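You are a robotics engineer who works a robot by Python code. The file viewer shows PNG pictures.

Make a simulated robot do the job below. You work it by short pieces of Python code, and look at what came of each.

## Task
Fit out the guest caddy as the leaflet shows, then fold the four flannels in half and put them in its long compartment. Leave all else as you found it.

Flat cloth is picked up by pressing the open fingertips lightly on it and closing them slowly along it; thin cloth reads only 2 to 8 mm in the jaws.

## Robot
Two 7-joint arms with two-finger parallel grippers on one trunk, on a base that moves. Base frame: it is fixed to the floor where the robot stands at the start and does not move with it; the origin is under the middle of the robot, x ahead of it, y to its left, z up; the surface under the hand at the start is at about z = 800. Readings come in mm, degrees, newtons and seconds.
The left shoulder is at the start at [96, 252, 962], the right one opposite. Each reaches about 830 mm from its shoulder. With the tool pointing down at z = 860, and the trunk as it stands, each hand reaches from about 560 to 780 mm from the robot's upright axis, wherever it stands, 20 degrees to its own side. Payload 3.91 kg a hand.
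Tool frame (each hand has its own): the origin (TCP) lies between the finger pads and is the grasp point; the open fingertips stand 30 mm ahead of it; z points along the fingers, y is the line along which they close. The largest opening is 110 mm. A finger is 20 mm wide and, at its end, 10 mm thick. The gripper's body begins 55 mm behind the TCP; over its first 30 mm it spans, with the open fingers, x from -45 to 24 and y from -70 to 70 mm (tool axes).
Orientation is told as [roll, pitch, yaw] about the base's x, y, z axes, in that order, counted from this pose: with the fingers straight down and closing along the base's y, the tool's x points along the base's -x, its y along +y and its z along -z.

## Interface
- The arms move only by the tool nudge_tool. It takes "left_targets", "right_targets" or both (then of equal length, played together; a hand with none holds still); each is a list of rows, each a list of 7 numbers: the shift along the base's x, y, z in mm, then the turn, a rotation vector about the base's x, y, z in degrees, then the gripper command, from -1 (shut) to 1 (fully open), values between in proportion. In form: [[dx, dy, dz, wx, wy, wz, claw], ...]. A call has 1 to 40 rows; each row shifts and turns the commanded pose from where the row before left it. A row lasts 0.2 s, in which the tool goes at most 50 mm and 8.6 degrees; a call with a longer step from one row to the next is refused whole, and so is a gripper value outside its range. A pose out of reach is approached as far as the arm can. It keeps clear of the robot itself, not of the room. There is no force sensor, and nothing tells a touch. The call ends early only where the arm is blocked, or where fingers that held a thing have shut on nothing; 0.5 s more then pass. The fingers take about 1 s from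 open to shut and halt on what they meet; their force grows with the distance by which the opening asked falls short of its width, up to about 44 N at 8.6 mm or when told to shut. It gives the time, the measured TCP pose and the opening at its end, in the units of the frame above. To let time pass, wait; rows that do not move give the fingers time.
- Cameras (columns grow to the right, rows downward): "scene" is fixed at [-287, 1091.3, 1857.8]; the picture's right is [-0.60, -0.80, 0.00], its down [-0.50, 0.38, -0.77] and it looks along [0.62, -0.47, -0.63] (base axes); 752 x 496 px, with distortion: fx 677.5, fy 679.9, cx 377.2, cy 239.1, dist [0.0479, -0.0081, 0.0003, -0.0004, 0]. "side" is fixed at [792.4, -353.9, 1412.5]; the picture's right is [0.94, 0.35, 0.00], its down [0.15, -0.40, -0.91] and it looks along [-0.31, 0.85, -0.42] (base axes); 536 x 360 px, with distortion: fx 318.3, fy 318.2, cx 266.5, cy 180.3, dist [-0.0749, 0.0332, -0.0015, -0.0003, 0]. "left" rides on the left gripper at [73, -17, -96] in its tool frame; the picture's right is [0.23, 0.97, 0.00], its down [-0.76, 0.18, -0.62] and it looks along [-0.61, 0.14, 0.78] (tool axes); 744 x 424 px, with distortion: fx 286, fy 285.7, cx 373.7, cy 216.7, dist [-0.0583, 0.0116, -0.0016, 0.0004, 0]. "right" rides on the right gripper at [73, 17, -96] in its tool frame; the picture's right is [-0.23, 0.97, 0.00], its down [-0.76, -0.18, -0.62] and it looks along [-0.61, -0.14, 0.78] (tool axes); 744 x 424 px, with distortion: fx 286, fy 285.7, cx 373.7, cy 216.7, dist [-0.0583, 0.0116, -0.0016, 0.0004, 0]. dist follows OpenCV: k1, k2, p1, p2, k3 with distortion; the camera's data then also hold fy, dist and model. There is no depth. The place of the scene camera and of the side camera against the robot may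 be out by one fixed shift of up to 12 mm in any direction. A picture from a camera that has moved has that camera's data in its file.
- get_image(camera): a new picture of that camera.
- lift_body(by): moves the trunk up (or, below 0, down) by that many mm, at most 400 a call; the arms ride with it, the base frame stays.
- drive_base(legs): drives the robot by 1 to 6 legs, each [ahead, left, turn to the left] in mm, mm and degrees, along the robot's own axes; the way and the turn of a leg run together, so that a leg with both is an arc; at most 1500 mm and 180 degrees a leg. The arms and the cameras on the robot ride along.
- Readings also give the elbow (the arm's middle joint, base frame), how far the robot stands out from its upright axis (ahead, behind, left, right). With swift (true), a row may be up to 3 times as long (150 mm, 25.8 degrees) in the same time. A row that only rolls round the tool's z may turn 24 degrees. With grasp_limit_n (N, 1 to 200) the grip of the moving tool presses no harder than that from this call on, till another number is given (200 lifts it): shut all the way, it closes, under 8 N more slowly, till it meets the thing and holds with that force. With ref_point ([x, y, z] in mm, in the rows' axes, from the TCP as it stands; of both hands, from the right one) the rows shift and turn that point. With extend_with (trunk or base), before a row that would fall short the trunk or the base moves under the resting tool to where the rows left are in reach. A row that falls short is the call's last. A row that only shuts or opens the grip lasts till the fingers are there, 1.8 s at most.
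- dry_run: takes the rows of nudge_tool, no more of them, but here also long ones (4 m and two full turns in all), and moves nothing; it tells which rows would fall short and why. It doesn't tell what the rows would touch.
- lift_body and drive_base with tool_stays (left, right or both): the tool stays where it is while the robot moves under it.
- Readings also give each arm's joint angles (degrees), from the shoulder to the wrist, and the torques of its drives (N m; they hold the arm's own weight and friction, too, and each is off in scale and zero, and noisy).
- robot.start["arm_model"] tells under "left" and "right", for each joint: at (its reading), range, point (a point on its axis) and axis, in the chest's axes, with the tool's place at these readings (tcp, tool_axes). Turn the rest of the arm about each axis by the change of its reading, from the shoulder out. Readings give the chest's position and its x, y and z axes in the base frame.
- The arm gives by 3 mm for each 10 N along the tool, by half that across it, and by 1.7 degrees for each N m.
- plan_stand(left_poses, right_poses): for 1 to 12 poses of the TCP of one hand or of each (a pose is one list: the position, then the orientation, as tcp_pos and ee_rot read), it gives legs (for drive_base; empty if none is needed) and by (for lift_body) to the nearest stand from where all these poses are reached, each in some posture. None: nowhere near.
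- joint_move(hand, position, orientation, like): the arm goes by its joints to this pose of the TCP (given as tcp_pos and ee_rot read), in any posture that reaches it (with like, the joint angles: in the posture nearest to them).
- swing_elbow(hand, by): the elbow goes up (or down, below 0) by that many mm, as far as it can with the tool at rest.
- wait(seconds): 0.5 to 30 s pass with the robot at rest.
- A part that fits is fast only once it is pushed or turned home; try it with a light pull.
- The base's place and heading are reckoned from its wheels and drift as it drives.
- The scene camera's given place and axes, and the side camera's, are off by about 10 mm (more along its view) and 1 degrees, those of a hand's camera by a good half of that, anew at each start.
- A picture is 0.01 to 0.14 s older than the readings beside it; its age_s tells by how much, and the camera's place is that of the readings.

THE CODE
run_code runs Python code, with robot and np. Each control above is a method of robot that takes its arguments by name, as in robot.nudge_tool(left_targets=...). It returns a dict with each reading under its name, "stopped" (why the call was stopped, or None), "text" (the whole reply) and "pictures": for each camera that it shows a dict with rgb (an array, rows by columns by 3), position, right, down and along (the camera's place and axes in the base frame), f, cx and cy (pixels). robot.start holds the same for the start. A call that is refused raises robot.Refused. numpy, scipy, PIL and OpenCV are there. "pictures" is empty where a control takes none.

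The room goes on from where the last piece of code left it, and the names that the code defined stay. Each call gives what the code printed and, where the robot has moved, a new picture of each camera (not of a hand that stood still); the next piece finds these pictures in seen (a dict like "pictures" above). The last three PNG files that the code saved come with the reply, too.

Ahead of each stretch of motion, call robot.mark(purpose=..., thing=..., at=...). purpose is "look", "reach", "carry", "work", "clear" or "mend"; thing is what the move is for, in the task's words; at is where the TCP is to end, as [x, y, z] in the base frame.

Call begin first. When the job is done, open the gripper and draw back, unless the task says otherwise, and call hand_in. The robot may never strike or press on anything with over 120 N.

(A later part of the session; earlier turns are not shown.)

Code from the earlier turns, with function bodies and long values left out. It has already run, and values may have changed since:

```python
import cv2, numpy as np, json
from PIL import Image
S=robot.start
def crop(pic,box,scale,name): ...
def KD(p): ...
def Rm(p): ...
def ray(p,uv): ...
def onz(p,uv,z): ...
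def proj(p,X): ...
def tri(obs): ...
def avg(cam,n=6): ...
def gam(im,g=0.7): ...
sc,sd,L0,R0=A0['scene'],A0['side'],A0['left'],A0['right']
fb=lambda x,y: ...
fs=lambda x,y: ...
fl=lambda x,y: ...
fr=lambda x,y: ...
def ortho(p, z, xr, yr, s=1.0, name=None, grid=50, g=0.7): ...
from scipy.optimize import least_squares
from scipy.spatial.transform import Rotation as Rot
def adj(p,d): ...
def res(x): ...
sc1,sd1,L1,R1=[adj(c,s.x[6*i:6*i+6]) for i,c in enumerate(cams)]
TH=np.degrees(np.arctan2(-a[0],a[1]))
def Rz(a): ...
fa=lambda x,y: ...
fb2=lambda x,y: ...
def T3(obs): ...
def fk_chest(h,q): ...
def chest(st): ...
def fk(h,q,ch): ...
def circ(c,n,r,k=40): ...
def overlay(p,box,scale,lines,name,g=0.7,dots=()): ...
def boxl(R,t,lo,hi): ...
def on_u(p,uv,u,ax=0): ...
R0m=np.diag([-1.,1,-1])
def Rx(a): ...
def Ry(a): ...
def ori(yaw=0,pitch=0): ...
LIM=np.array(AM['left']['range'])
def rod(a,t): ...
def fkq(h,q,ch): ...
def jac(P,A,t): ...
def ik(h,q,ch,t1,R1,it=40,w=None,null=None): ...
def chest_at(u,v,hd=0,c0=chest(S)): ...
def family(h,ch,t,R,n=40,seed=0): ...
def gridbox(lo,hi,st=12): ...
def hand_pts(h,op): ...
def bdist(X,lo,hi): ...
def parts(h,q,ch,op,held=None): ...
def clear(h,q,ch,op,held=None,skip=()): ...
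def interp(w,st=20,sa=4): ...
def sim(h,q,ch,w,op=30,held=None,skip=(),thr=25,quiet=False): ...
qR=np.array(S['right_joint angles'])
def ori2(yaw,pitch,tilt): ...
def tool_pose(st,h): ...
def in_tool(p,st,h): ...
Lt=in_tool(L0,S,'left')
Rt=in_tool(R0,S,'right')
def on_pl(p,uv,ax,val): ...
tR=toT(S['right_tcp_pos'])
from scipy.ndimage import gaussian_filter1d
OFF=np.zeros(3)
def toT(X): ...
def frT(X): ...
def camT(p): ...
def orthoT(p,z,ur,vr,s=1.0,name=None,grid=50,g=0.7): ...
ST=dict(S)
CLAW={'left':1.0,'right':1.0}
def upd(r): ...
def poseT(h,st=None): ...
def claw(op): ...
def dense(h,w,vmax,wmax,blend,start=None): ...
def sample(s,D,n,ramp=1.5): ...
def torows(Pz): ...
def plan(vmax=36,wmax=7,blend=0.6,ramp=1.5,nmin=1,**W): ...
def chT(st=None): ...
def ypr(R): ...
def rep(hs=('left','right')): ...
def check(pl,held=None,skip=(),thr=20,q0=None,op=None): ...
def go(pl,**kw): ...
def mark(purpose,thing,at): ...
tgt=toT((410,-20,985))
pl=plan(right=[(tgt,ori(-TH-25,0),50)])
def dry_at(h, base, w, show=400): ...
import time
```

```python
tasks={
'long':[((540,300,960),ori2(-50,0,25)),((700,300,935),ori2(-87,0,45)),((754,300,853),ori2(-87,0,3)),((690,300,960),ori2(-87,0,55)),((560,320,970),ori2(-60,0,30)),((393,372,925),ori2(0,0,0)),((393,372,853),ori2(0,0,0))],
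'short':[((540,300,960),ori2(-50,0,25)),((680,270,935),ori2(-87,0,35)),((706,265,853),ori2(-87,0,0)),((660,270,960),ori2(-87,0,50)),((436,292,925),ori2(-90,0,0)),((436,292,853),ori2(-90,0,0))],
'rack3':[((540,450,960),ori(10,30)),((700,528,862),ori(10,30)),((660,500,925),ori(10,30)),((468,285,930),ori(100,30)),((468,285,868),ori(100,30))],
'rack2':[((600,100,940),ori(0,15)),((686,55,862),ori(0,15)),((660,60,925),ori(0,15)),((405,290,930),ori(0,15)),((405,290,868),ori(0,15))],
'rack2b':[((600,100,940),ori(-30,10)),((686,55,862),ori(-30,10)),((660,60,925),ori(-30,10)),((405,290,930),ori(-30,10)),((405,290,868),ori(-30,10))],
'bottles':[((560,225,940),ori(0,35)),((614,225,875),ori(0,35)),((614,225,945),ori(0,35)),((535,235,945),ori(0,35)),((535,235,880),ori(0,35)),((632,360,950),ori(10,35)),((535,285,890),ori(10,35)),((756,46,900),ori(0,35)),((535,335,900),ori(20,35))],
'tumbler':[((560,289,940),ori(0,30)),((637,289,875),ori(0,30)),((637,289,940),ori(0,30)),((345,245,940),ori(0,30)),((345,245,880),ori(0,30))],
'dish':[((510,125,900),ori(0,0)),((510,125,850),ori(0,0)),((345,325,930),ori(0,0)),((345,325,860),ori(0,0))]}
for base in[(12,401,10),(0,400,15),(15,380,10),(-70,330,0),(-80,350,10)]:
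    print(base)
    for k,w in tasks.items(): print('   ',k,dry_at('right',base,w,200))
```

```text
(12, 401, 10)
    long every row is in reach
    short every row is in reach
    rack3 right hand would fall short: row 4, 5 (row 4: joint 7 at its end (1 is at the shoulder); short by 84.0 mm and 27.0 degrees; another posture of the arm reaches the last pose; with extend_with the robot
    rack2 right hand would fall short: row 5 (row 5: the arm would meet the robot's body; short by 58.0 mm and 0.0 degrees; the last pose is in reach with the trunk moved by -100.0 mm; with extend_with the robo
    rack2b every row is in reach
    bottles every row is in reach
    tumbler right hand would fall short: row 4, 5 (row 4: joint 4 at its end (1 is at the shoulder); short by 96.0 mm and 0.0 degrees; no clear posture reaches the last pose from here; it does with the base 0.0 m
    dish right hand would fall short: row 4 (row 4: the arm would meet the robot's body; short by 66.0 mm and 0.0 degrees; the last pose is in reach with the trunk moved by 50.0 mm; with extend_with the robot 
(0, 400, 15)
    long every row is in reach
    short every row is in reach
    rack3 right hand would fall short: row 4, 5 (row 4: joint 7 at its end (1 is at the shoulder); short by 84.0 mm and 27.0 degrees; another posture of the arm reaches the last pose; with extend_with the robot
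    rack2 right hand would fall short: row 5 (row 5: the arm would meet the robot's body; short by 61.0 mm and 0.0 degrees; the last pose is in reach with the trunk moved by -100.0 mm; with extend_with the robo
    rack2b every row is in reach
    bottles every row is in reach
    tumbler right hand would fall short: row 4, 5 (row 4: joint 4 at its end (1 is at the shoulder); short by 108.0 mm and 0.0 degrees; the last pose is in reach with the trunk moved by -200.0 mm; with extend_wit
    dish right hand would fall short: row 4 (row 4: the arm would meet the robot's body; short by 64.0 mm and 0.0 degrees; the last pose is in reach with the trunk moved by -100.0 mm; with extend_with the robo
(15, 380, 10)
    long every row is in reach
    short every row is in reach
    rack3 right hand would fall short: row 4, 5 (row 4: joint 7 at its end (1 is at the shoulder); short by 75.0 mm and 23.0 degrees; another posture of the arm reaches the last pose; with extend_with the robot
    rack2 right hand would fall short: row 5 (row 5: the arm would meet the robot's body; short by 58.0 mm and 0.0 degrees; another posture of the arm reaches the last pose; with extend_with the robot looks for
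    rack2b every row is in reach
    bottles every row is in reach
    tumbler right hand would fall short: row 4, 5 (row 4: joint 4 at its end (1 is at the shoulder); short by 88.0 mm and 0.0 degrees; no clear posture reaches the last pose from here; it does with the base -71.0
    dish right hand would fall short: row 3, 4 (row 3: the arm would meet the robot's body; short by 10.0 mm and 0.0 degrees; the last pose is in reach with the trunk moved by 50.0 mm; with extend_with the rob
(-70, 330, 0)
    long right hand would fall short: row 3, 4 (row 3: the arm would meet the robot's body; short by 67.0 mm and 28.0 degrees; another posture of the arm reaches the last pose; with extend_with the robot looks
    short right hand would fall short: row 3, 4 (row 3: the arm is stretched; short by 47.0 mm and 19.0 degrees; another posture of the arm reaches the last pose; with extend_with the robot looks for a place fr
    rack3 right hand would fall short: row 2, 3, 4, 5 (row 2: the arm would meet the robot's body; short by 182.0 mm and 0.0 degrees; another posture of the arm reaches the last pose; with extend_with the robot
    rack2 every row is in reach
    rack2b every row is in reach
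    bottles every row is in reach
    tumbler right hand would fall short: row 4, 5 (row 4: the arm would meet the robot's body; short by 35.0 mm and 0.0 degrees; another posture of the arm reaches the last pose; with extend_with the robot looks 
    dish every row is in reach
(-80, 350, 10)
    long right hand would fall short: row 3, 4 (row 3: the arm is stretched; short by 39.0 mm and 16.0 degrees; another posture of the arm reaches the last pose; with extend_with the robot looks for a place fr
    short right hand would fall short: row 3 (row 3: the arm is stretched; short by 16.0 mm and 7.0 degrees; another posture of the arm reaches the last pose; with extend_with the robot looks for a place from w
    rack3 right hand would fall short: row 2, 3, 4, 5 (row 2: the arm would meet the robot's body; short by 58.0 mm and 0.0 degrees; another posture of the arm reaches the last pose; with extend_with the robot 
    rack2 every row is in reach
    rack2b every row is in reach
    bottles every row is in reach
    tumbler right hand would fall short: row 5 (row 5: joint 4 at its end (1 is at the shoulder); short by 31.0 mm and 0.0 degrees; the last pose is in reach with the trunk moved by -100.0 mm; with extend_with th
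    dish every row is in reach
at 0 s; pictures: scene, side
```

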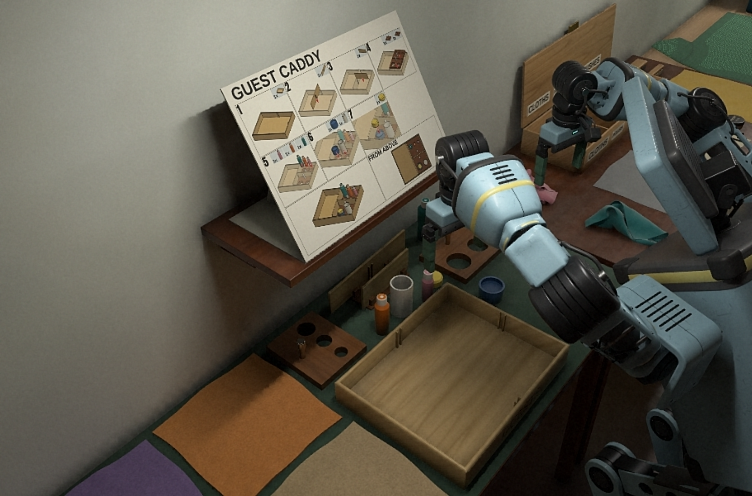

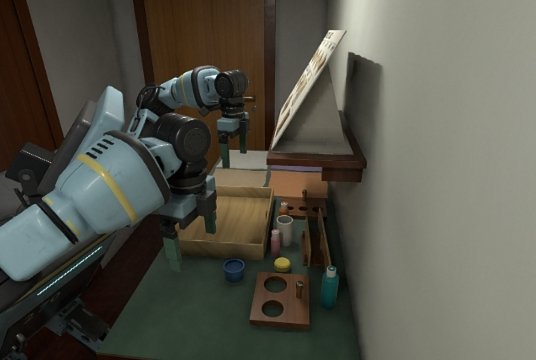

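```python
mark('reach','long divider',(490,534,1070))
r=upd(robot.drive_base(legs=[[-2,202,12.25],[-2,202,12.25]]))
print(r['text']); rep(); print(toT(list(ST['robot x, y, heading'][:2])+[0]))
```

```text
clock: 4.2
left_tcp_pos: [91.8, 956.9, 1087.5]
left_ee_rot: [-0.5, 0.1, 25.0]
left_width: 110.0
left_joint angles: [42.8, 134.5, 12.4, 95.1, 137.2, -100.1, 13.0]
left_joint torques: [6.11, 10.41, 5.78, -4.03, 0.08, -0.01, -0.11]
left_elbow: [-196.0, 875.1, 1201.9]
right_tcp_pos: [339.8, 641.7, 1069.7]
right_ee_rot: [0.0, 0.2, 25.0]
right_width: 110.0
right_joint angles: [162.1, -1.8, -85.8, 61.5, -59.9, 107.9, -110.9]
right_joint torques: [15.44, 5.76, 3.35, -3.23, 0.05, -0.09, 0.04]
right_elbow: [335.0, 352.0, 1151.1]
trunk travel left (down, up): [-221.0, 293.0]
robot x, y, heading: [-85.4, 391.7, 24.7]
stands out: [540.0, 320.0, 560.0, 310.0]
chest position: [-16.0, 425.0, 974.8]
chest axes: [[0.7189, 0.3289, -0.6124], [-0.4166, 0.9091, -0.0008], [0.5565, 0.2557, 0.7905]]
left [ 328.   903.6 1087.5] [-0.5  0.1 10.5] w 110.0 q [43.0, 134.0, 12.0, 95.0, 137.0, -100.0, 13.0] elb [  29.  896. 1202.] tq [6.11, 10.41, 5.78, -4.03, 0.08, -0.01, -0.11]
right [ 489.4  536.4 1069.7] [-0.   0.2 10.5] w 110.0 q [162.0, -2.0, -86.0, 62.0, -60.0, 108.0, -111.0] elb [ 412.  257. 1151.] tq [15.44, 5.76, 3.35, -3.23, 0.05, -0.09, 0.04]
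t 4.2 chest [ 90.7 415.5 974.8] stopped: None
[ 15.19197083 400.6135969    0.        ]
at 4 s; pictures: scene, right, left, side
```

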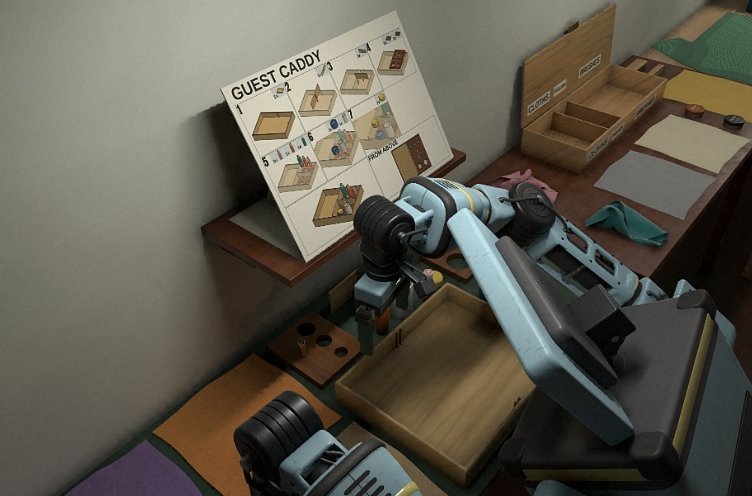

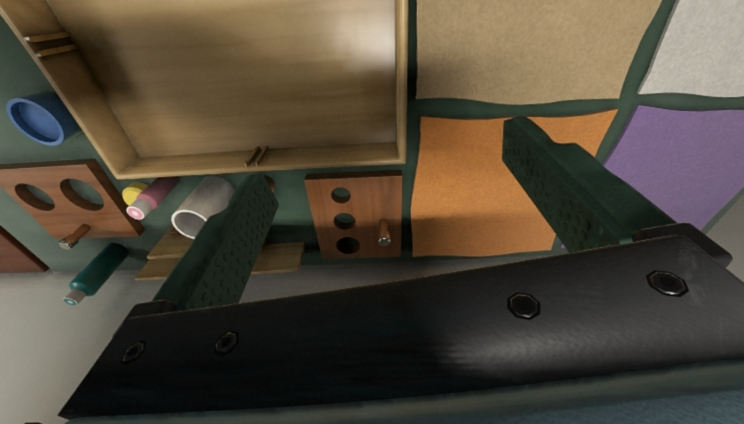

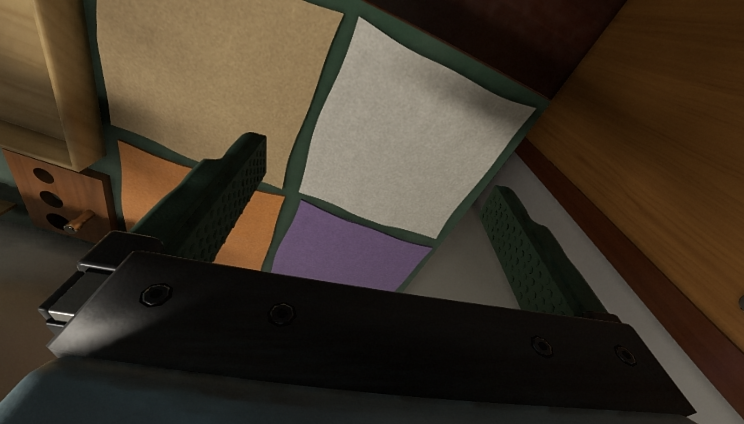

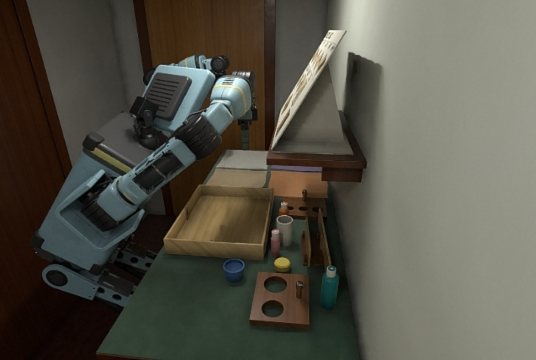

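```python
V={}
def keep(name,p,h,stand): V[name]=dict(p=p,h=h,st=dict(ST) if stand>0 else dict(S),stand=stand)
keep('L0',L0,'left',0);keep('R0',R0,'right',0)
keep('L1',avg('left',5),'left',1);keep('R1',avg('right',5),'right',1)
def zoom(p,boxes,scale,name,g=0.6,cols=None,step=10):
    im=gam(p['rgb'] if isinstance(p,dict) else p,g); tiles=[]
    for (x0,y0,x1,y1) in boxes:
        c=cv2.resize(im[y0:y1,x0:x1],None,fx=scale,fy=scale,interpolation=cv2.INTER_CUBIC).copy()
        for x in range(-(-x0//step)*step,x1,step):
            X=int(round((x-x0+.5)*scale-.5)); cv2.line(c,(X,0),(X,7),(255,255,0),1); cv2.putText(c,str(x),(X-10,19),0,0.35,(255,255,0),1)
            for y in range(-(-y0//step)*step,y1,step):
                Y=int(round((y-y0+.5)*scale-.5)); c[max(Y-1,0):Y+1,max(X-1,0):X+1]=(0,255,255)
        for y in range(-(-y0//step)*step,y1,step):
            Y=int(round((y-y0+.5)*scale-.5)); cv2.line(c,(0,Y),(7,Y),(255,255,0),1); cv2.putText(c,str(y),(9,Y+4),0,0.35,(255,255,0),1)
        tiles.append(c)
    cols=cols or len(tiles); hh=max(t.shape[0] for t in tiles); ww=max(t.shape[1] for t in tiles); rows=-(-len(tiles)//cols)
    out=np.zeros((rows*hh,cols*ww,3),np.uint8)
    for i,t in enumerate(tiles): out[i//cols*hh:i//cols*hh+t.shape[0],i%cols*ww:i%cols*ww+t.shape[1]]=t
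    Image.fromarray(out).save(name)
zoom(V['R1']['p'],[(190,160,290,260),(490,105,590,205)],7,'a.png',0.5)
zoom(V['L1']['p'],[(190,120,290,220),(465,175,565,275)],7,'b.png',0.5)
zoom(V['R0']['p'],[(190,160,290,260),(490,105,590,205)],7,'c.png',0.7)
```

```text
at 4 s; pictures: a.png, b.png, c.png
```

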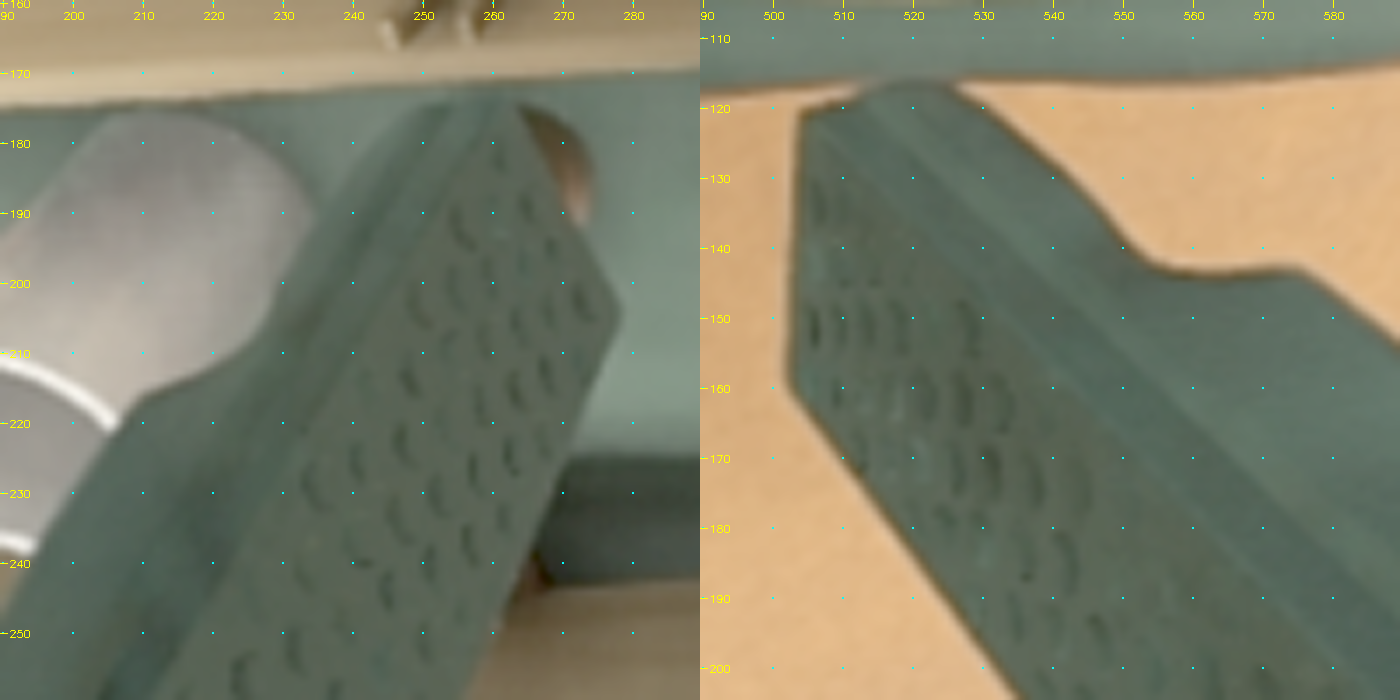

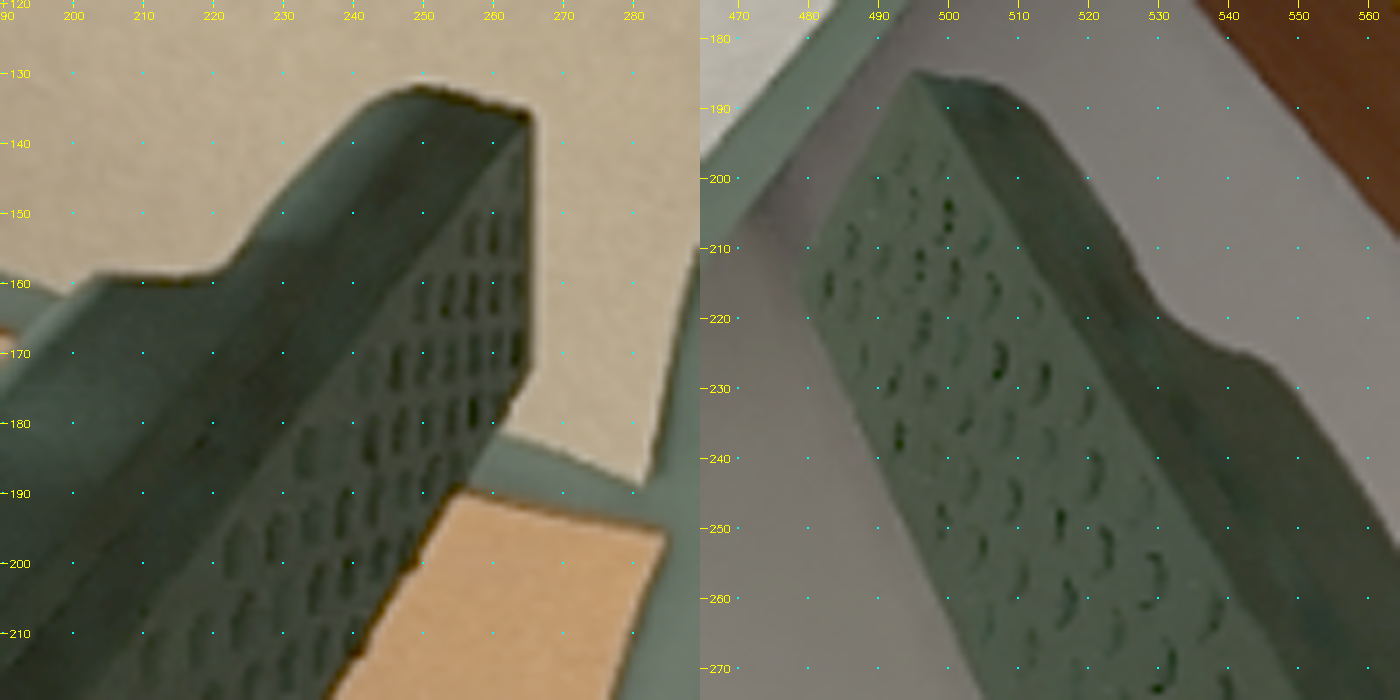

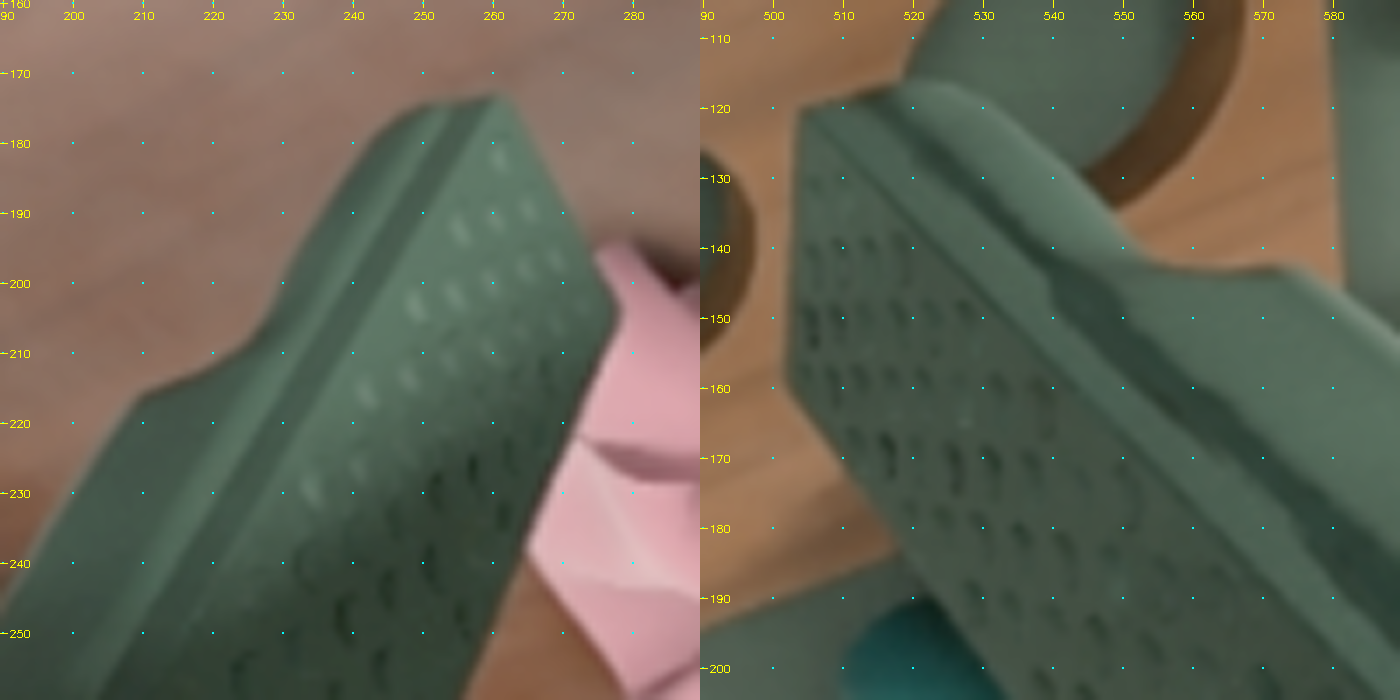

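```python
zoom(R0,[(110,300,160,370),(205,320,255,390),(500,285,550,355),(640,225,700,300),(45,354,105,424)],6,'a.png',0.5)
zoom(L0,[(120,240,180,315),(258,290,308,360),(515,320,565,390),(600,310,650,380),(30,320,90,390)],6,'b.png',0.5)
zoom(V['R1']['p'],[(0,0,420,320)],4,'c.png',0.55,step=20)
```

```text
at 4 s; pictures: a.png, b.png, c.png
```

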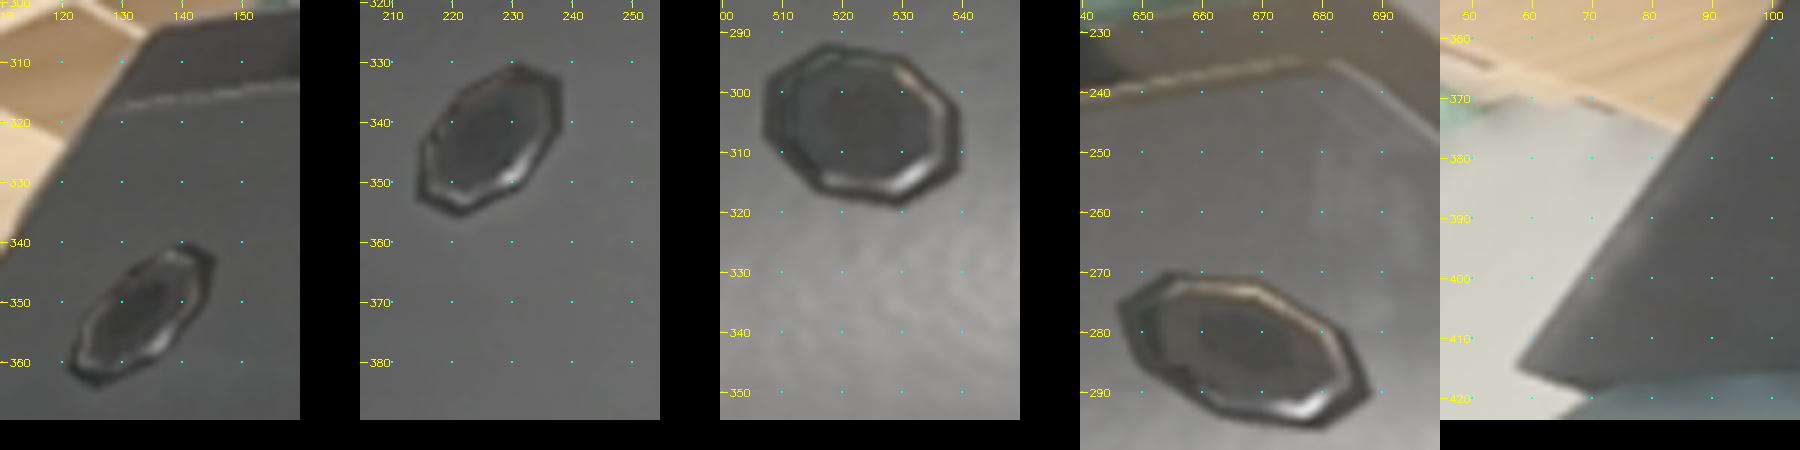

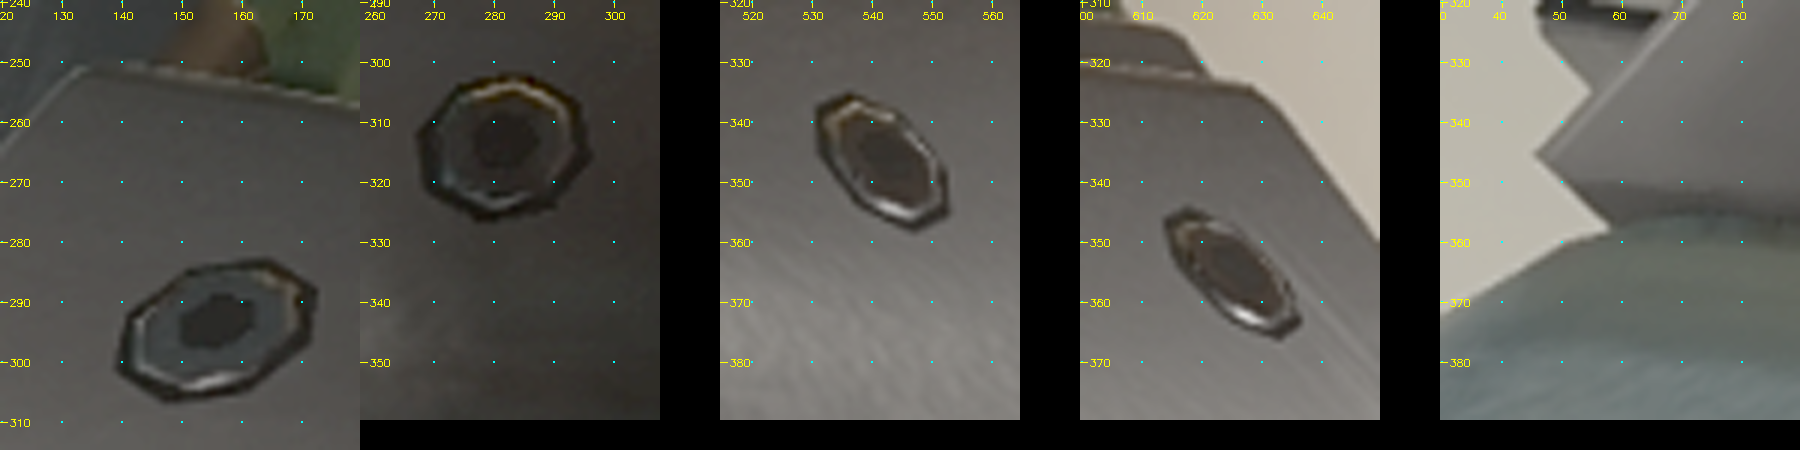

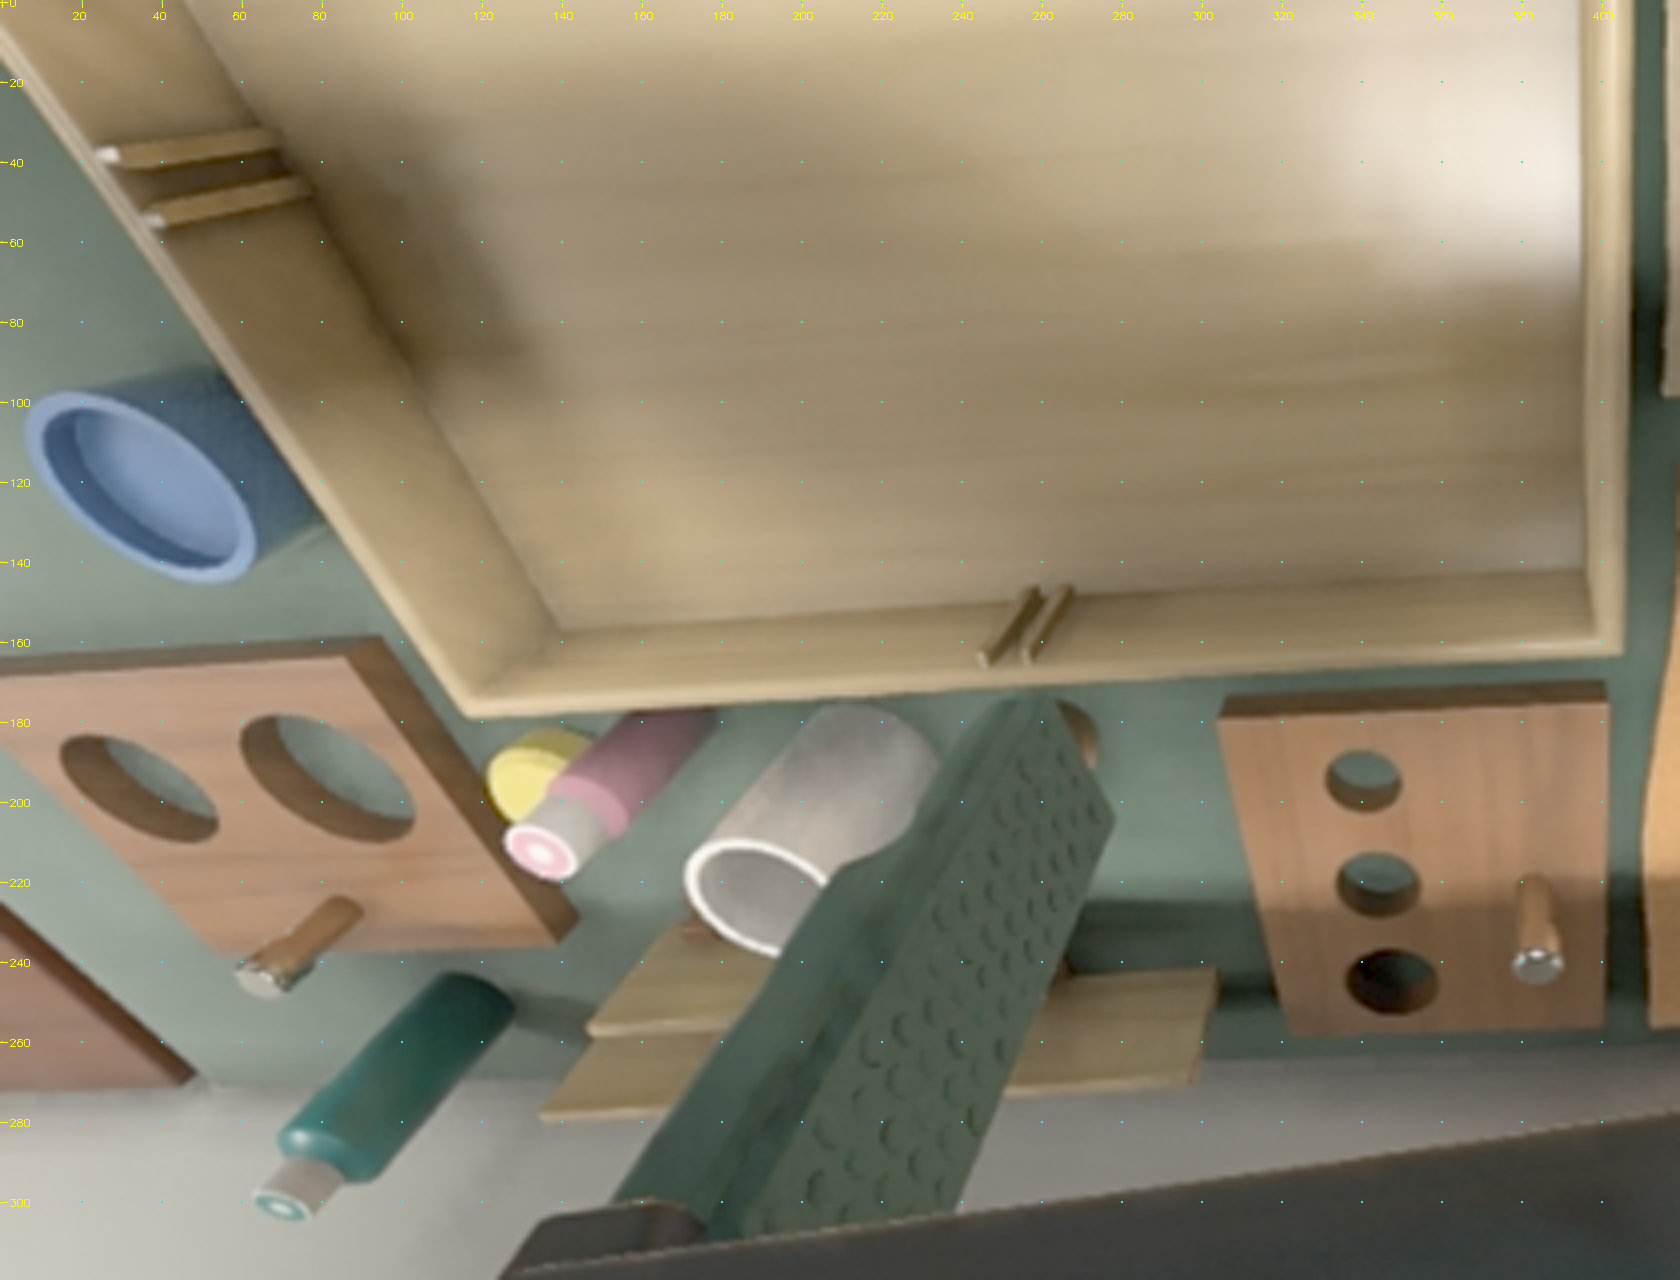

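```python
NOM={'left':Lt,'right':Rt}
HF={'right':dict(pads=[(261.3,172.6),(278.6,204.2),(503.6,120.0),(501.7,160.0)],bolts=[(133.0,352.2),(226.0,343.1),(523.2,305.3),(666.8,283.0)],plate=[(125.0,318.3),(682.0,234.2),(57.2,415.2)],edges=[(203.5,259.5),(255.7,259.5),None,(535.3,204.5)]),
    'left':dict(pads=[(265.7,135.7),(265.7,172.8),(495.3,184.3),(478.4,214.5)],bolts=[(155.4,294.7),(281.6,314.0),(541.7,346.7),(625.0,355.2)],plate=[(133.3,250.0),(629.5,323.8),(45.2,345.3)],edges=[None,(236.3,219.5),(550.3,274.5),(505,274.5)])}
def hand_res(M,g):
    wp,xb,zb,y1,y2,xp,yp,z1,z2,yo=g; r=[]
    for h in HF:
        c=M[h]; F=HF[h]; pads=np.array([(wp,-yo,30),(-wp,-yo,30),(wp,yo,30),(-wp,yo,30)])
        r+=list((proj(c,pads)-F['pads']).ravel()/0.4)
        r+=list((proj(c,[(xb,-y2,zb),(xb,-y1,zb),(xb,y1,zb),(xb,y2,zb)])-F['bolts']).ravel()/0.4)
        r+=list((proj(c,[(xp,-yp,z1),(xp,yp,z1),(xp,-yp,z2)])-F['plate']).ravel()/0.8)
        for P,e in zip(pads,F['edges']):
            if e is not None: r.append((on_pl(c,[e],1,P[1])[0,0]-P[0])/0.4)
    r+=[(wp-10)/0.5,(yo-55)/0.3]
    return r
g0=np.array([10,24,-66,25,48,24,62,-57,-78,55.])
def f(x):
    M={'left':adj(NOM['left'],x[:6]),'right':adj(NOM['right'],x[6:12])}
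    return np.r_[hand_res(M,x[12:]),x[:3]/5,x[3:6]/.6,x[6:9]/5,x[9:12]/.6]
s=least_squares(f,np.r_[np.zeros(12),g0]); print(s.x[:12].reshape(2,6).round(2),s.x[12:].round(2),s.cost,np.abs(s.fun).max())
print(np.sqrt(np.diag(np.linalg.inv(s.jac.T@s.jac))).round(2))
XH=s.x.copy()
```

```text
[[-6.54 -1.78  5.58  0.38  0.88  0.14]
 [-9.66 -5.77  9.24 -0.25 -0.29  0.07]] [  9.61  22.28 -63.    24.79  45.22  21.72  54.29 -54.34 -72.89  55.16] 26.654267677463206 4.904953001627659
[0.51 0.28 0.7  0.07 0.19 0.09 0.48 0.18 0.68 0.05 0.19 0.07 0.08 0.44
 0.56 0.24 0.42 0.41 0.46 0.54 0.59 0.29]
at 4 s; pictures: none, as the robot has not moved
```

```python
print(s.fun[:50].round(1))
f4=lambda x,y:(x/4-.375,y/4-.375)
OBS={}
def ob(view,**kw):
    for k,v in kw.items(): OBS.setdefault(k,{})[view]=v
ob('sc',cFR=fb(789,331),cFL=fb(342,733),cNL=fb(863,1078),cNR=fb(1278,578),orange=fb(527,385),pink=fb(712,290),teal=(210+1078/5-.4,1000/5-.4),tumb=fb(606,330),dish=fb(967,342),soap=fb(745,310),
   longR=fb(617,120),longL=fb(316,372),shortR=fb(630,195),shortL=fb(450,348),r3NR=fb(466,580),r3NL=fb(287,741),r3FR=fb(245,445),r3FL=fb(68,585),k3=fb(205,565),r2NL=fb(862,317),h3s=fb(364,607),h3m=fb(297,563),h3b=fb(226,516),h2b=fb(835,245),
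   leafL=(221,88.5),leafR=(395.5,10.5),shBL=fb2(106,388),shFL=fb2(552,652))
ob('sd',cFR=fs(521,520),cFL=fs(568,236),orange=fs(622,316),pink=fs(577,456),teal=fs(859,641),tumb=fs(624,398),dish=fs(370,630),soap=fs(611,613),longR=fs(855,620),longL=fs(800,342),shortR=fs(750,545),shortL=fs(732,378),
   r3FR=fs(832,385),k3=fs(722,255),r2NR=fs(448,902),r2NL=fs(492,660),r2FR=fs(747,922),r2FL=fs(745,675),h2b=fs(577,722),h2s=fs(563,842),k2=fs(698,715),leafL=fa(533,121),leafR=fa(638,121),shBL=fa(607,603),shFL=fa(238,603))
ob('L0',cFR=fl(470,490),cFL=fl(1328,478),fFR=fl(508,430),fFL=fl(1273,423),orange=fl(863,645),pink=fl(532,593),tumb=fl(692,633),dish=fl(268,305),soap=fl(460,558),longR=fl(402,802),longL=fl(914,786),longLb=fl(904,707),shortR=fl(474,737),shortL=fl(810,723),
   r3NR=fl(983,518),r3NL=fl(1259,517),r3FR=fl(946,756),r3NRb=fl(979,505),r3NLb=fl(1248,505),h3s=fl(1071,568),h3m=fl(1050,646),h3b=fl(1033,717),r2NR=fl(20,451),r2FL=fl(415,671))
ob('R0',cFR=fr(1018,152),pink=fr(1260,255),teal=fr(555,1007),soap=fr(790,380),shortR=fr(905,660),r2NR=fr(68,490),r2NL=fr(626,238),r2FR=fr(190,812),r2NLb=fr(592,226),h2s=fr(231,573))
ob('R1',cFR=f4(469,718),cFL=f4(1623,654),fFR=f4(562,630),fFL=f4(1586,568),pink=f4(540,853),teal=f4(281,1208),dish=f4(140,487),longR=f4(541,1118),longL=f4(1193,1083),longLb=f4(1216,968),shortR=f4(589,1030),
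   r3NR=f4(1219,719),r3NL=f4(1609,703),r3FR=f4(1291,1035),r3FL=f4(1605,1026),r3NRb=f4(1226,696),r3NLb=f4(1604,680),h3s=f4(1363,781),h3m=f4(1378,884),h3b=f4(1392,982),k3=f4(1537,963),
   r2NL=f4(346,656),r2FL=f4(559,941),r2FR=f4(224,953),r2NLb=f4(379,636),h2b=f4(328,778),h2s=f4(139,788),k2=f4(259,980))
def mount(c,t,R):
    q=dict(c); q['position']=R@c['position']+t
    for k in('right','down','along'): q[k]=R@np.array(c[k])
    return q
SAMEZ=[['cFR','cFL','cNL','cNR'],['fFR','fFL'],['r3NR','r3NL','r3FR','r3FL','h3s','h3m','h3b','r2NR','r2NL','r2FR','r2FL','h2b','h2s'],['r3NRb','r3NLb','r2NLb'],['longR','longL'],['shortR','shortL']]
def runBA(cur,usehand=1.0,extra=None,verbose=True):
    global MNT,CAM,PT,SOFF,GH
    views=[v for v in V if any(v in o for o in OBS.values())]; stands=sorted({V[v]['stand'] for v in views}-{cur})
    insame=[k for g in SAMEZ for k in g]
    names=[k for k,o in OBS.items() if len(o)>=2 or k in insame]
    def cams(x):
        M={'left':adj(NOM['left'],x[:6]),'right':adj(NOM['right'],x[6:12])}; i=22
        C={'sc':adj(sc,x[i:i+6]),'sd':adj(sd,x[i+6:i+12])}; i+=12; so={cur:np.zeros(3)}
        for sn in stands: so[sn]=x[i:i+3]; i+=3
        for v in views:
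            t,R=tool_pose(V[v]['st'],V[v]['h']); d=x[i:i+6]; i+=6
            t=t+d[:3]; R=Rot.from_rotvec(np.radians(d[3:])).as_matrix()@R; o=so[V[v]['stand']]
            C[v]=mount(M[V[v]['h']],Rz(o[2])@t+[o[0],o[1],0],Rz(o[2])@R)
        return M,C,so,i
    x=np.r_[XH,np.zeros(12+3*len(stands)+6*len(views))]
    x[22:34]=[-11,2,2,.1,-.9,1.5,-16,5,-2,-.3,0,-.2]
    M,C,so,n=cams(x)
    X0=np.array([tri([(C[v],uv) for v,uv in OBS[k].items()])[0] if len(OBS[k])>1 else onz(C[list(OBS[k])[0]],list(OBS[k].values())[0],850)[0] for k in names])
    idx={v:[i for i,k in enumerate(names) if v in OBS[k]] for v in C}; uvs={v:np.array([OBS[names[i]][v] for i in idx[v]]) for v in C}
    def f(x):
        M,C,so,n=cams(x); X=x[n:].reshape(-1,3); r=[np.array(hand_res(M,x[12:22]))*usehand,x[:3]/6,x[3:6]/.6,x[6:9]/6,x[9:12]/.6,(x[12:22]-g0)/30]
        r+=[x[22:25]/16,x[25:28]/1.2,x[28:31]/16,x[31:34]/1.2]; i=34
        for sn in stands: r.append(x[i:i+3]/[10,10,1.]); i+=3
        for v in views: r+=[x[i:i+3]/V[v].get('sig',1.5),x[i+3:i+6]/0.2]; i+=6
        for v in C: r.append((proj(C[v],X[idx[v]])-uvs[v]).ravel()/0.5)
        D=dict(zip(names,X))
        for g in SAMEZ:
            z=np.array([D[k][2] for k in g if k in D]); r.append((z-z.mean())/0.3)
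        if extra: r.append(extra(D))
        return np.concatenate(r)
    s=least_squares(f,np.r_[x,X0.ravel()],loss='soft_l1',x_scale='jac',max_nfev=40)
    MNT,CAM,SOFF,n=cams(s.x); PT=dict(zip(names,s.x[n:].reshape(-1,3))); GH=s.x[12:22]
    if verbose:
        print('cost',round(s.cost,1),'mount',s.x[:12].reshape(2,6).round(2).tolist(),'g',GH.round(1)); print('fixed',s.x[22:34].round(1),'stands',{k:v.round(2) for k,v in SOFF.items()})
        print({v:s.x[34+3*len(stands)+6*i:][:6].round(1).tolist() for i,v in enumerate(views)})
        for k in names:
            e={v:round(float(np.linalg.norm(proj(CAM[v],PT[k])[0]-uv)),1) for v,uv in OBS[k].items()}
            print(k,toT(PT[k]).round(1),{a:b for a,b in e.items() if b>1.0} or '')
    return s
t0=time.time(); s=runBA(1); print(time.time()-t0)
```

```text
[-0.3 -0.6 -0.4  0.6 -0.  -0.5  0.3 -0.  -0.7  0.2  0.1 -0.2  0.3  0.3
 -0.2 -0.2  1.2  0.1 -0.1  0.2 -0.9 -1.1  4.9 -1.   0.3  0.3 -1.1 -0.4
  0.  -0.3  0.4 -0.7  0.6  0.3 -0.1 -0.3  0.4 -0.5 -0.4  0.  -0.2  0.1
  0.1  0.3  0.6 -0.2  0.2  0.5 -1.3 -1.2]
cost 59.0 mount [[-5.83, -1.62, 6.1, 0.41, 0.51, 0.2], [-8.95, -5.81, 9.75, -0.25, -0.66, 0.08]] g [  9.6  23.  -62.9  24.7  45.   22.4  54.1 -54.2 -72.7  55.1]
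fixed [-24.1  16.6   2.3  -0.1  -1.1   1.9  -2.7  13.6  -4.9  -0.6   0.2   0.1] stands {1: array([0., 0., 0.]), 0: array([2.52, 5.59, 0.48])}
{'L0': [-1.3, -0.3, 3.4, 0.0, 0.1, -0.2], 'R0': [1.4, 0.4, -0.4, 0.0, -0.0, 0.0], 'R1': [0.1, -0.2, -1.2, -0.0, -0.2, -0.0]}
cFR [591.7 201.8 853.5] {'sd': 1.6}
cFL [588.8 566.5 853.4] 
cNL [295.6 560.5 853.4] 
cNR [296.5 196.  853.4] 
orange [640.6 367.1 900.4] 
pink [623.2 229.9 885.4] 
teal [766.8  51.1 914.2] 
tumb [645.9 295.  884.5] 
dish [518.5 128.9 835.7] 
soap [646.7 174.  818.9] {'sc': 2.7}
longR [773.7 124.8 865.8] 
longL [759.8 403.9 865.9] 
shortR [721.7 177.9 868.1] 
shortL [712.8 347.6 868.2] 
r3NR [628.  431.4 816.7] 
r3NL [627.6 566.  816.7] 
r3FR [787.  431.9 816.7] 
r3FL [786.8 566.6 816.8] 
k3 [707.8 538.2 860.5] 
r2NL [585.8 132.  816.9] 
h3s [656.2 478.9 816.8] 
h3m [704.8 478.3 816.7] 
h3b [757.  478.4 816.7] 
h2b [634.8  88.5 816.8] 
leafL [ 762.5  589.6 1409.2] 
leafR [ 765.8  172.6 1408.6] 
shBL [ 828.2  632.6 1143.4] 
shFL [ 609.6  628.  1141. ] 
r2NR [585.7 -29.  816.7] 
r2FR [721.1 -27.9 816.6] 
r2FL [720.4 131.5 816.7] 
h2s [634.5   8.8 816.9] 
k2 [695.1  52.2 861.9] 
fFR [584.  208.8 809.9] 
fFL [581.7 559.2 810. ] 
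longLb [752.5 404.5 810.6] 
r3NRb [627.9 431.7 801.8] 
r3NLb [628.  566.2 801.8] 
r2NLb [585.6 131.6 801.7] 
5.383411884307861
at 4 s; pictures: none, as the robot has not moved
```

```python
TZ=802
ENV={'table':((272,-140,760),(820,1100,TZ)),'wall':((827,-2000,0),(900,2000,2500)),'side':((-1000,1115,0),(900,1300,2500)),
'shelf':((609,137,1125),(827,630,1142)),'brR':((735,150,1078),(827,185,1125)),'brL':((735,580,1078),(827,620,1125)),
'leaf1':((613,170,1142),(827,592,1222)),'leaf2':((655,170,1222),(827,592,1415)),
'cadF':((582,199,TZ),(591,566,854)),'cadN':((295,196,TZ),(304,562,854)),'cadR':((295,197,TZ),(591,208,854)),'cadL':((295,555,TZ),(591,566,854)),
'orange':((626,352,TZ),(655,382,901)),'pink':((611,218,TZ),(635,242,886)),'teal':((749,33,TZ),(785,69,915)),'tumbler':((619,268,TZ),(673,322,885)),
'dish':((490,100,TZ),(547,157,836)),'soap':((625,152,TZ),(669,196,820)),'long':((759,125,TZ),(771,404,866)),'short':((711,178,TZ),(719,348,868)),
'rack3':((628,431,TZ),(787,566,817)),'knob3':((701,531,TZ),(715,545,862)),'rack2':((586,-29,TZ),(721,132,817)),'knob2':((688,45,TZ),(702,59,862))}
def hand_pts(h,op):
    f=np.r_[gridbox((-10,op/2,0),(10,op/2+10,30),10),gridbox((-10,op/2,-55),(10,op/2+16,0),10)]
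    c=MNT[h]
    return {'finger':np.r_[f,f*[1,-1,1]],'body':np.r_[gridbox((-23,-55,-110),(23,55,-54)),gridbox((-45,-22,-115),(-24,22,-55))],
            'cam':gridbox((-22,-22,-26),(22,22,3))@Rm(NOM[h])+NOM[h]['position']}
def oD(tilt,pitch=-25,a=2.85): return Rz(a)@Ry(-tilt)@ori(-90,pitch)
ch=chT(); q=np.array(ST['right_joint angles'])
q1=sim('right',q,ch,[((480,400,990),oD(10))],op=34)
def swing(h,q,ch,dz):
    q=np.array(q,float); P,A,t,R=fkq(h,q,ch); z1=P[3][2]+dz
    for i in range(400):
        P,A,t_,R_=fkq(h,q,ch); n=np.linalg.svd(jac(P,A,t_))[2][-1]
        g=fkq(h,q+n*0.1,ch)[0][3][2]-P[3][2]
        if abs(z1-P[3][2])<1.5: break
        q,e=ik(h,np.clip(q+n*np.sign(g*(z1-P[3][2]))*0.5,LIM[:,0],LIM[:,1]),ch,t,R)
    return q
for ez in(None,1020,980):
    print('elbow',ez)
    q=q1 if ez is None else swing('right',q1,ch,ez-fkq('right',q1,ch)[0][3][2])
    q=sim('right',q,ch,[((620,325,940),oD(40)),((705,325,912),oD(38)),((747,325,902),oD(35)),((757,325,880),oD(22)),((763,325,849),oD(0))],op=34,skip=[])
    q=sim('right',q,ch,[((763,325,870),oD(0)),((752,325,905),oD(30)),((720,325,945),oD(50)),((600,330,965),oD(40)),((480,350,950),ori(-45,-25)),((382,378,910),ori(0,-25)),((382,378,849),ori(0,-25))],op=5,skip=['long'])
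```

```text
0 [480. 400. 990.] q [166.  41. -98. 116. -63.  67. -10.] elb [ 398.   17. 1127.] err0 {}
elbow None
0 [620. 325. 940.] q [ 159.   53. -108.  117. -100.   51.  -20.] elb [ 386.  -42. 1071.] err0 {'finger/orange': 12, 'finger/tumbler': 15}
1 [705. 325. 912.] q [ 152.   46. -109.   98.  -92.   45.  -35.] elb [ 418.   -7. 1056.] err0 {'finger/orange': 5, 'finger/tumbler': 4, 'finger/short': 8, 'body/tumbler': 24, 'fore/shelf': 22}
2 [747. 325. 902.] q [ 148.   42. -107.   85.  -83.   46.  -46.] elb [ 437.   19. 1047.] err0 {'finger/tumbler': 18, 'finger/long': 8, 'finger/short': 0, 'body/tumbler': 19, 'fore/shelf': 14}
3 [757. 325. 880.] q [ 144.   36. -104.   71.  -70.   58.  -56.] elb [ 455.   50. 1034.] err0 {'finger/long': 6, 'finger/short': 6, 'body/tumbler': 19, 'fore/shelf': 14}
4 [763. 325. 849.] q [ 137.   22. -101.   39.  -56.   82.  -67.] elb [ 480.  133. 1007.] err0 {'finger/table': 15, 'finger/long': 5, 'finger/short': 5, 'body/wall': 5, 'body/tumbler': 24, 'body/long': 13, 'body/short': 20, 'cam/wall': 20, 'drum/wall': 14, 'fore/shelf': 21, 'fore/brR': 11}
0 [763. 325. 870.] q [ 138.   21. -101.   37.  -55.   84.  -67.] elb [ 479.  137. 1017.] err0 {'body/wall': 5, 'cam/wall': 20, 'drum/wall': 14, 'fore/shelf': 22, 'fore/brR': 6}
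1 [752. 325. 905.] q [ 148.   39. -106.   79.  -76.   51.  -51.] elb [ 443.   32. 1049.] err0 {'finger/short': 24, 'body/wall': 10, 'drum/brR': 16, 'fore/shelf': 4, 'fore/brR': 8, 'fore/leaf1': 21}
2 [720. 325. 945.] q [ 155.   47. -112.  100. -105.   39.  -28.] elb [ 411.  -11. 1068.] err0 {'drum/shelf': 22, 'fore/shelf': 3, 'fore/leaf1': 20}
3 [600. 330. 965.] q [ 165.   53. -109.  119.  -96.   53.  -18.] elb [ 377.  -41. 1090.] err0 {'drum/shelf': 22}
4 [480. 350. 950.] q [ 158.   43. -101.  106.  -44.   82.  -64.] elb [ 416.   11. 1090.] err0 {'drum/shelf': 24}
5 [382. 378. 910.] q [151.  32. -95. 115. -44.  88. -88.] elb [ 448.   70. 1079.] err0 {}
6 [382. 378. 849.] q [146.  32. -99. 119. -51.  82. -89.] elb [ 458.   71. 1051.] err0 {'finger/table': 15}
elbow 1020
0 [620. 325. 940.] q [ 126.   53.  -67.  117. -108.   72.  -26.] elb [416. -34. 967.] err0 {'finger/orange': 12, 'finger/tumbler': 15}
1 [705. 325. 912.] q [ 123.   46.  -69.   98. -107.   66.  -39.] elb [437.  -3. 954.] err0 {'finger/orange': 5, 'finger/tumbler': 4, 'finger/short': 8, 'body/tumbler': 24}
2 [747. 325. 902.] q [ 124.   41.  -70.   85. -103.   66.  -47.] elb [451.  24. 954.] err0 {'finger/tumbler': 18, 'finger/long': 8, 'finger/short': 0, 'body/tumbler': 19}
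3 [757. 325. 880.] q [125.  35. -70.  71. -93.  74. -53.] elb [465.  56. 957.] err0 {'finger/long': 6, 'finger/short': 6, 'body/tumbler': 19}
4 [763. 325. 849.] q [127.  21. -70.  39. -83.  91. -64.] elb [483. 136. 968.] err0 {'finger/table': 15, 'finger/long': 5, 'finger/short': 5, 'body/wall': 5, 'body/tumbler': 24, 'body/long': 13, 'body/short': 20, 'cam/wall': 20, 'drum/wall': 13, 'fore/brR': 23}
0 [763. 325. 870.] q [129.  20. -70.  37. -83.  93. -64.] elb [483. 141. 980.] err0 {'body/wall': 5, 'cam/wall': 20, 'drum/wall': 13, 'fore/brR': 14}
1 [752. 325. 905.] q [126.  39. -70.  79. -98.  70. -50.] elb [457.  37. 963.] err0 {'finger/short': 24, 'body/wall': 10, 'drum/wall': 24, 'drum/brR': 15, 'fore/brR': 19}
2 [720. 325. 945.] q [ 125.   47.  -70.  100. -116.   60.  -38.] elb [433.  -9. 961.] err0 {'drum/shelf': 23}
3 [600. 330. 965.] q [ 130.   52.  -67.  119. -106.   75.  -23.] elb [416. -32. 983.] err0 {'drum/shelf': 21}
4 [480. 350. 950.] q [131.  40. -66. 106. -59.  99. -51.] elb [452.  27. 991.] err0 {}
5 [382. 378. 910.] q [126.  28. -66. 115. -55. 105. -73.] elb [476.  92. 967.] err0 {}
6 [382. 378. 849.] q [120.  30. -70. 119. -63. 102. -76.] elb [472.  83. 932.] err0 {'finger/table': 15}
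elbow 980
0 [620. 325. 940.] q [ 115.   49.  -54.  117. -112.   80.  -29.] elb [424. -18. 928.] err0 {'finger/orange': 12, 'finger/tumbler': 15}
1 [705. 325. 912.] q [ 114.   43.  -56.   98. -112.   74.  -42.] elb [441.  11. 918.] err0 {'finger/orange': 5, 'finger/tumbler': 4, 'finger/short': 8, 'body/tumbler': 24}
2 [747. 325. 902.] q [ 116.   38.  -57.   85. -110.   73.  -50.] elb [455.  37. 921.] err0 {'finger/tumbler': 18, 'finger/long': 8, 'finger/short': 0, 'body/tumbler': 19}
3 [757. 325. 880.] q [ 118.   32.  -57.   71. -102.   81.  -54.] elb [467.  67. 929.] err0 {'finger/long': 6, 'finger/short': 6, 'body/tumbler': 19}
4 [763. 325. 849.] q [124.  19. -59.  39. -93.  95. -64.] elb [484. 142. 955.] err0 {'finger/table': 15, 'finger/long': 5, 'finger/short': 5, 'body/wall': 5, 'body/tumbler': 24, 'body/long': 13, 'body/short': 20, 'cam/wall': 20, 'drum/wall': 13}
0 [763. 325. 870.] q [126.  19. -59.  37. -93.  96. -64.] elb [484. 147. 968.] err0 {'body/wall': 5, 'cam/wall': 20, 'drum/wall': 13, 'fore/brR': 19}
1 [752. 325. 905.] q [ 118.   36.  -57.   79. -105.   77.  -51.] elb [461.  49. 932.] err0 {'finger/short': 24, 'body/wall': 10, 'drum/wall': 24, 'drum/brR': 15, 'fore/brR': 24}
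2 [720. 325. 945.] q [ 115.   44.  -56.  100. -120.   67.  -43.] elb [439.   5. 924.] err0 {'drum/shelf': 24}
3 [600. 330. 965.] q [ 119.   48.  -53.  119. -110.   83.  -26.] elb [428. -15. 944.] err0 {'drum/shelf': 21}
4 [480. 350. 950.] q [123.  36. -54. 106. -64. 107. -46.] elb [461.  46. 955.] err0 {}
5 [382. 378. 910.] q [118.  24. -57. 115. -59. 113. -68.] elb [478. 113. 926.] err0 {}
6 [382. 378. 849.] q [111.  26. -60. 119. -67. 111. -72.] elb [469. 100. 887.] err0 {'finger/table': 15, 'elbow/table': 23, 'elbow/dish': -6, 'upper/dish': -4}
at 4 s; pictures: none, as the robot has not moved
```

```python
pl=plan(right=[((470,400,995),oD(8,-24),36)])
check(pl)
mark('reach','long divider',(470,400,995))
r=go(pl)
keep('R2',avg('right',4),'right',1)
```

```text
right 16 rows; q [167.  40. -98. 116. -60.  68.  -9.] err0 elbz [1151, 1149, 1146, 1143, 1141, 1138, 1136, 1134, 1132, 1132] {}
dry: every row is in reach
right miss [ 0.9 -0.7 -0.5] 0.18
right [470.9 399.3 994.5] [  8.8  23.9 -83.7] w 37.6 q [153.0, 40.0, -82.0, 116.0, -68.0, 78.0, -4.0] elb [ 425.   23. 1085.] tq [13.72, -2.9, 4.69, -3.3, -0.21, -0.52, 0.04]
t 8.3 chest [ 91.1 414.2 975.3] stopped: None
at 8 s; pictures: scene, right, side
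```

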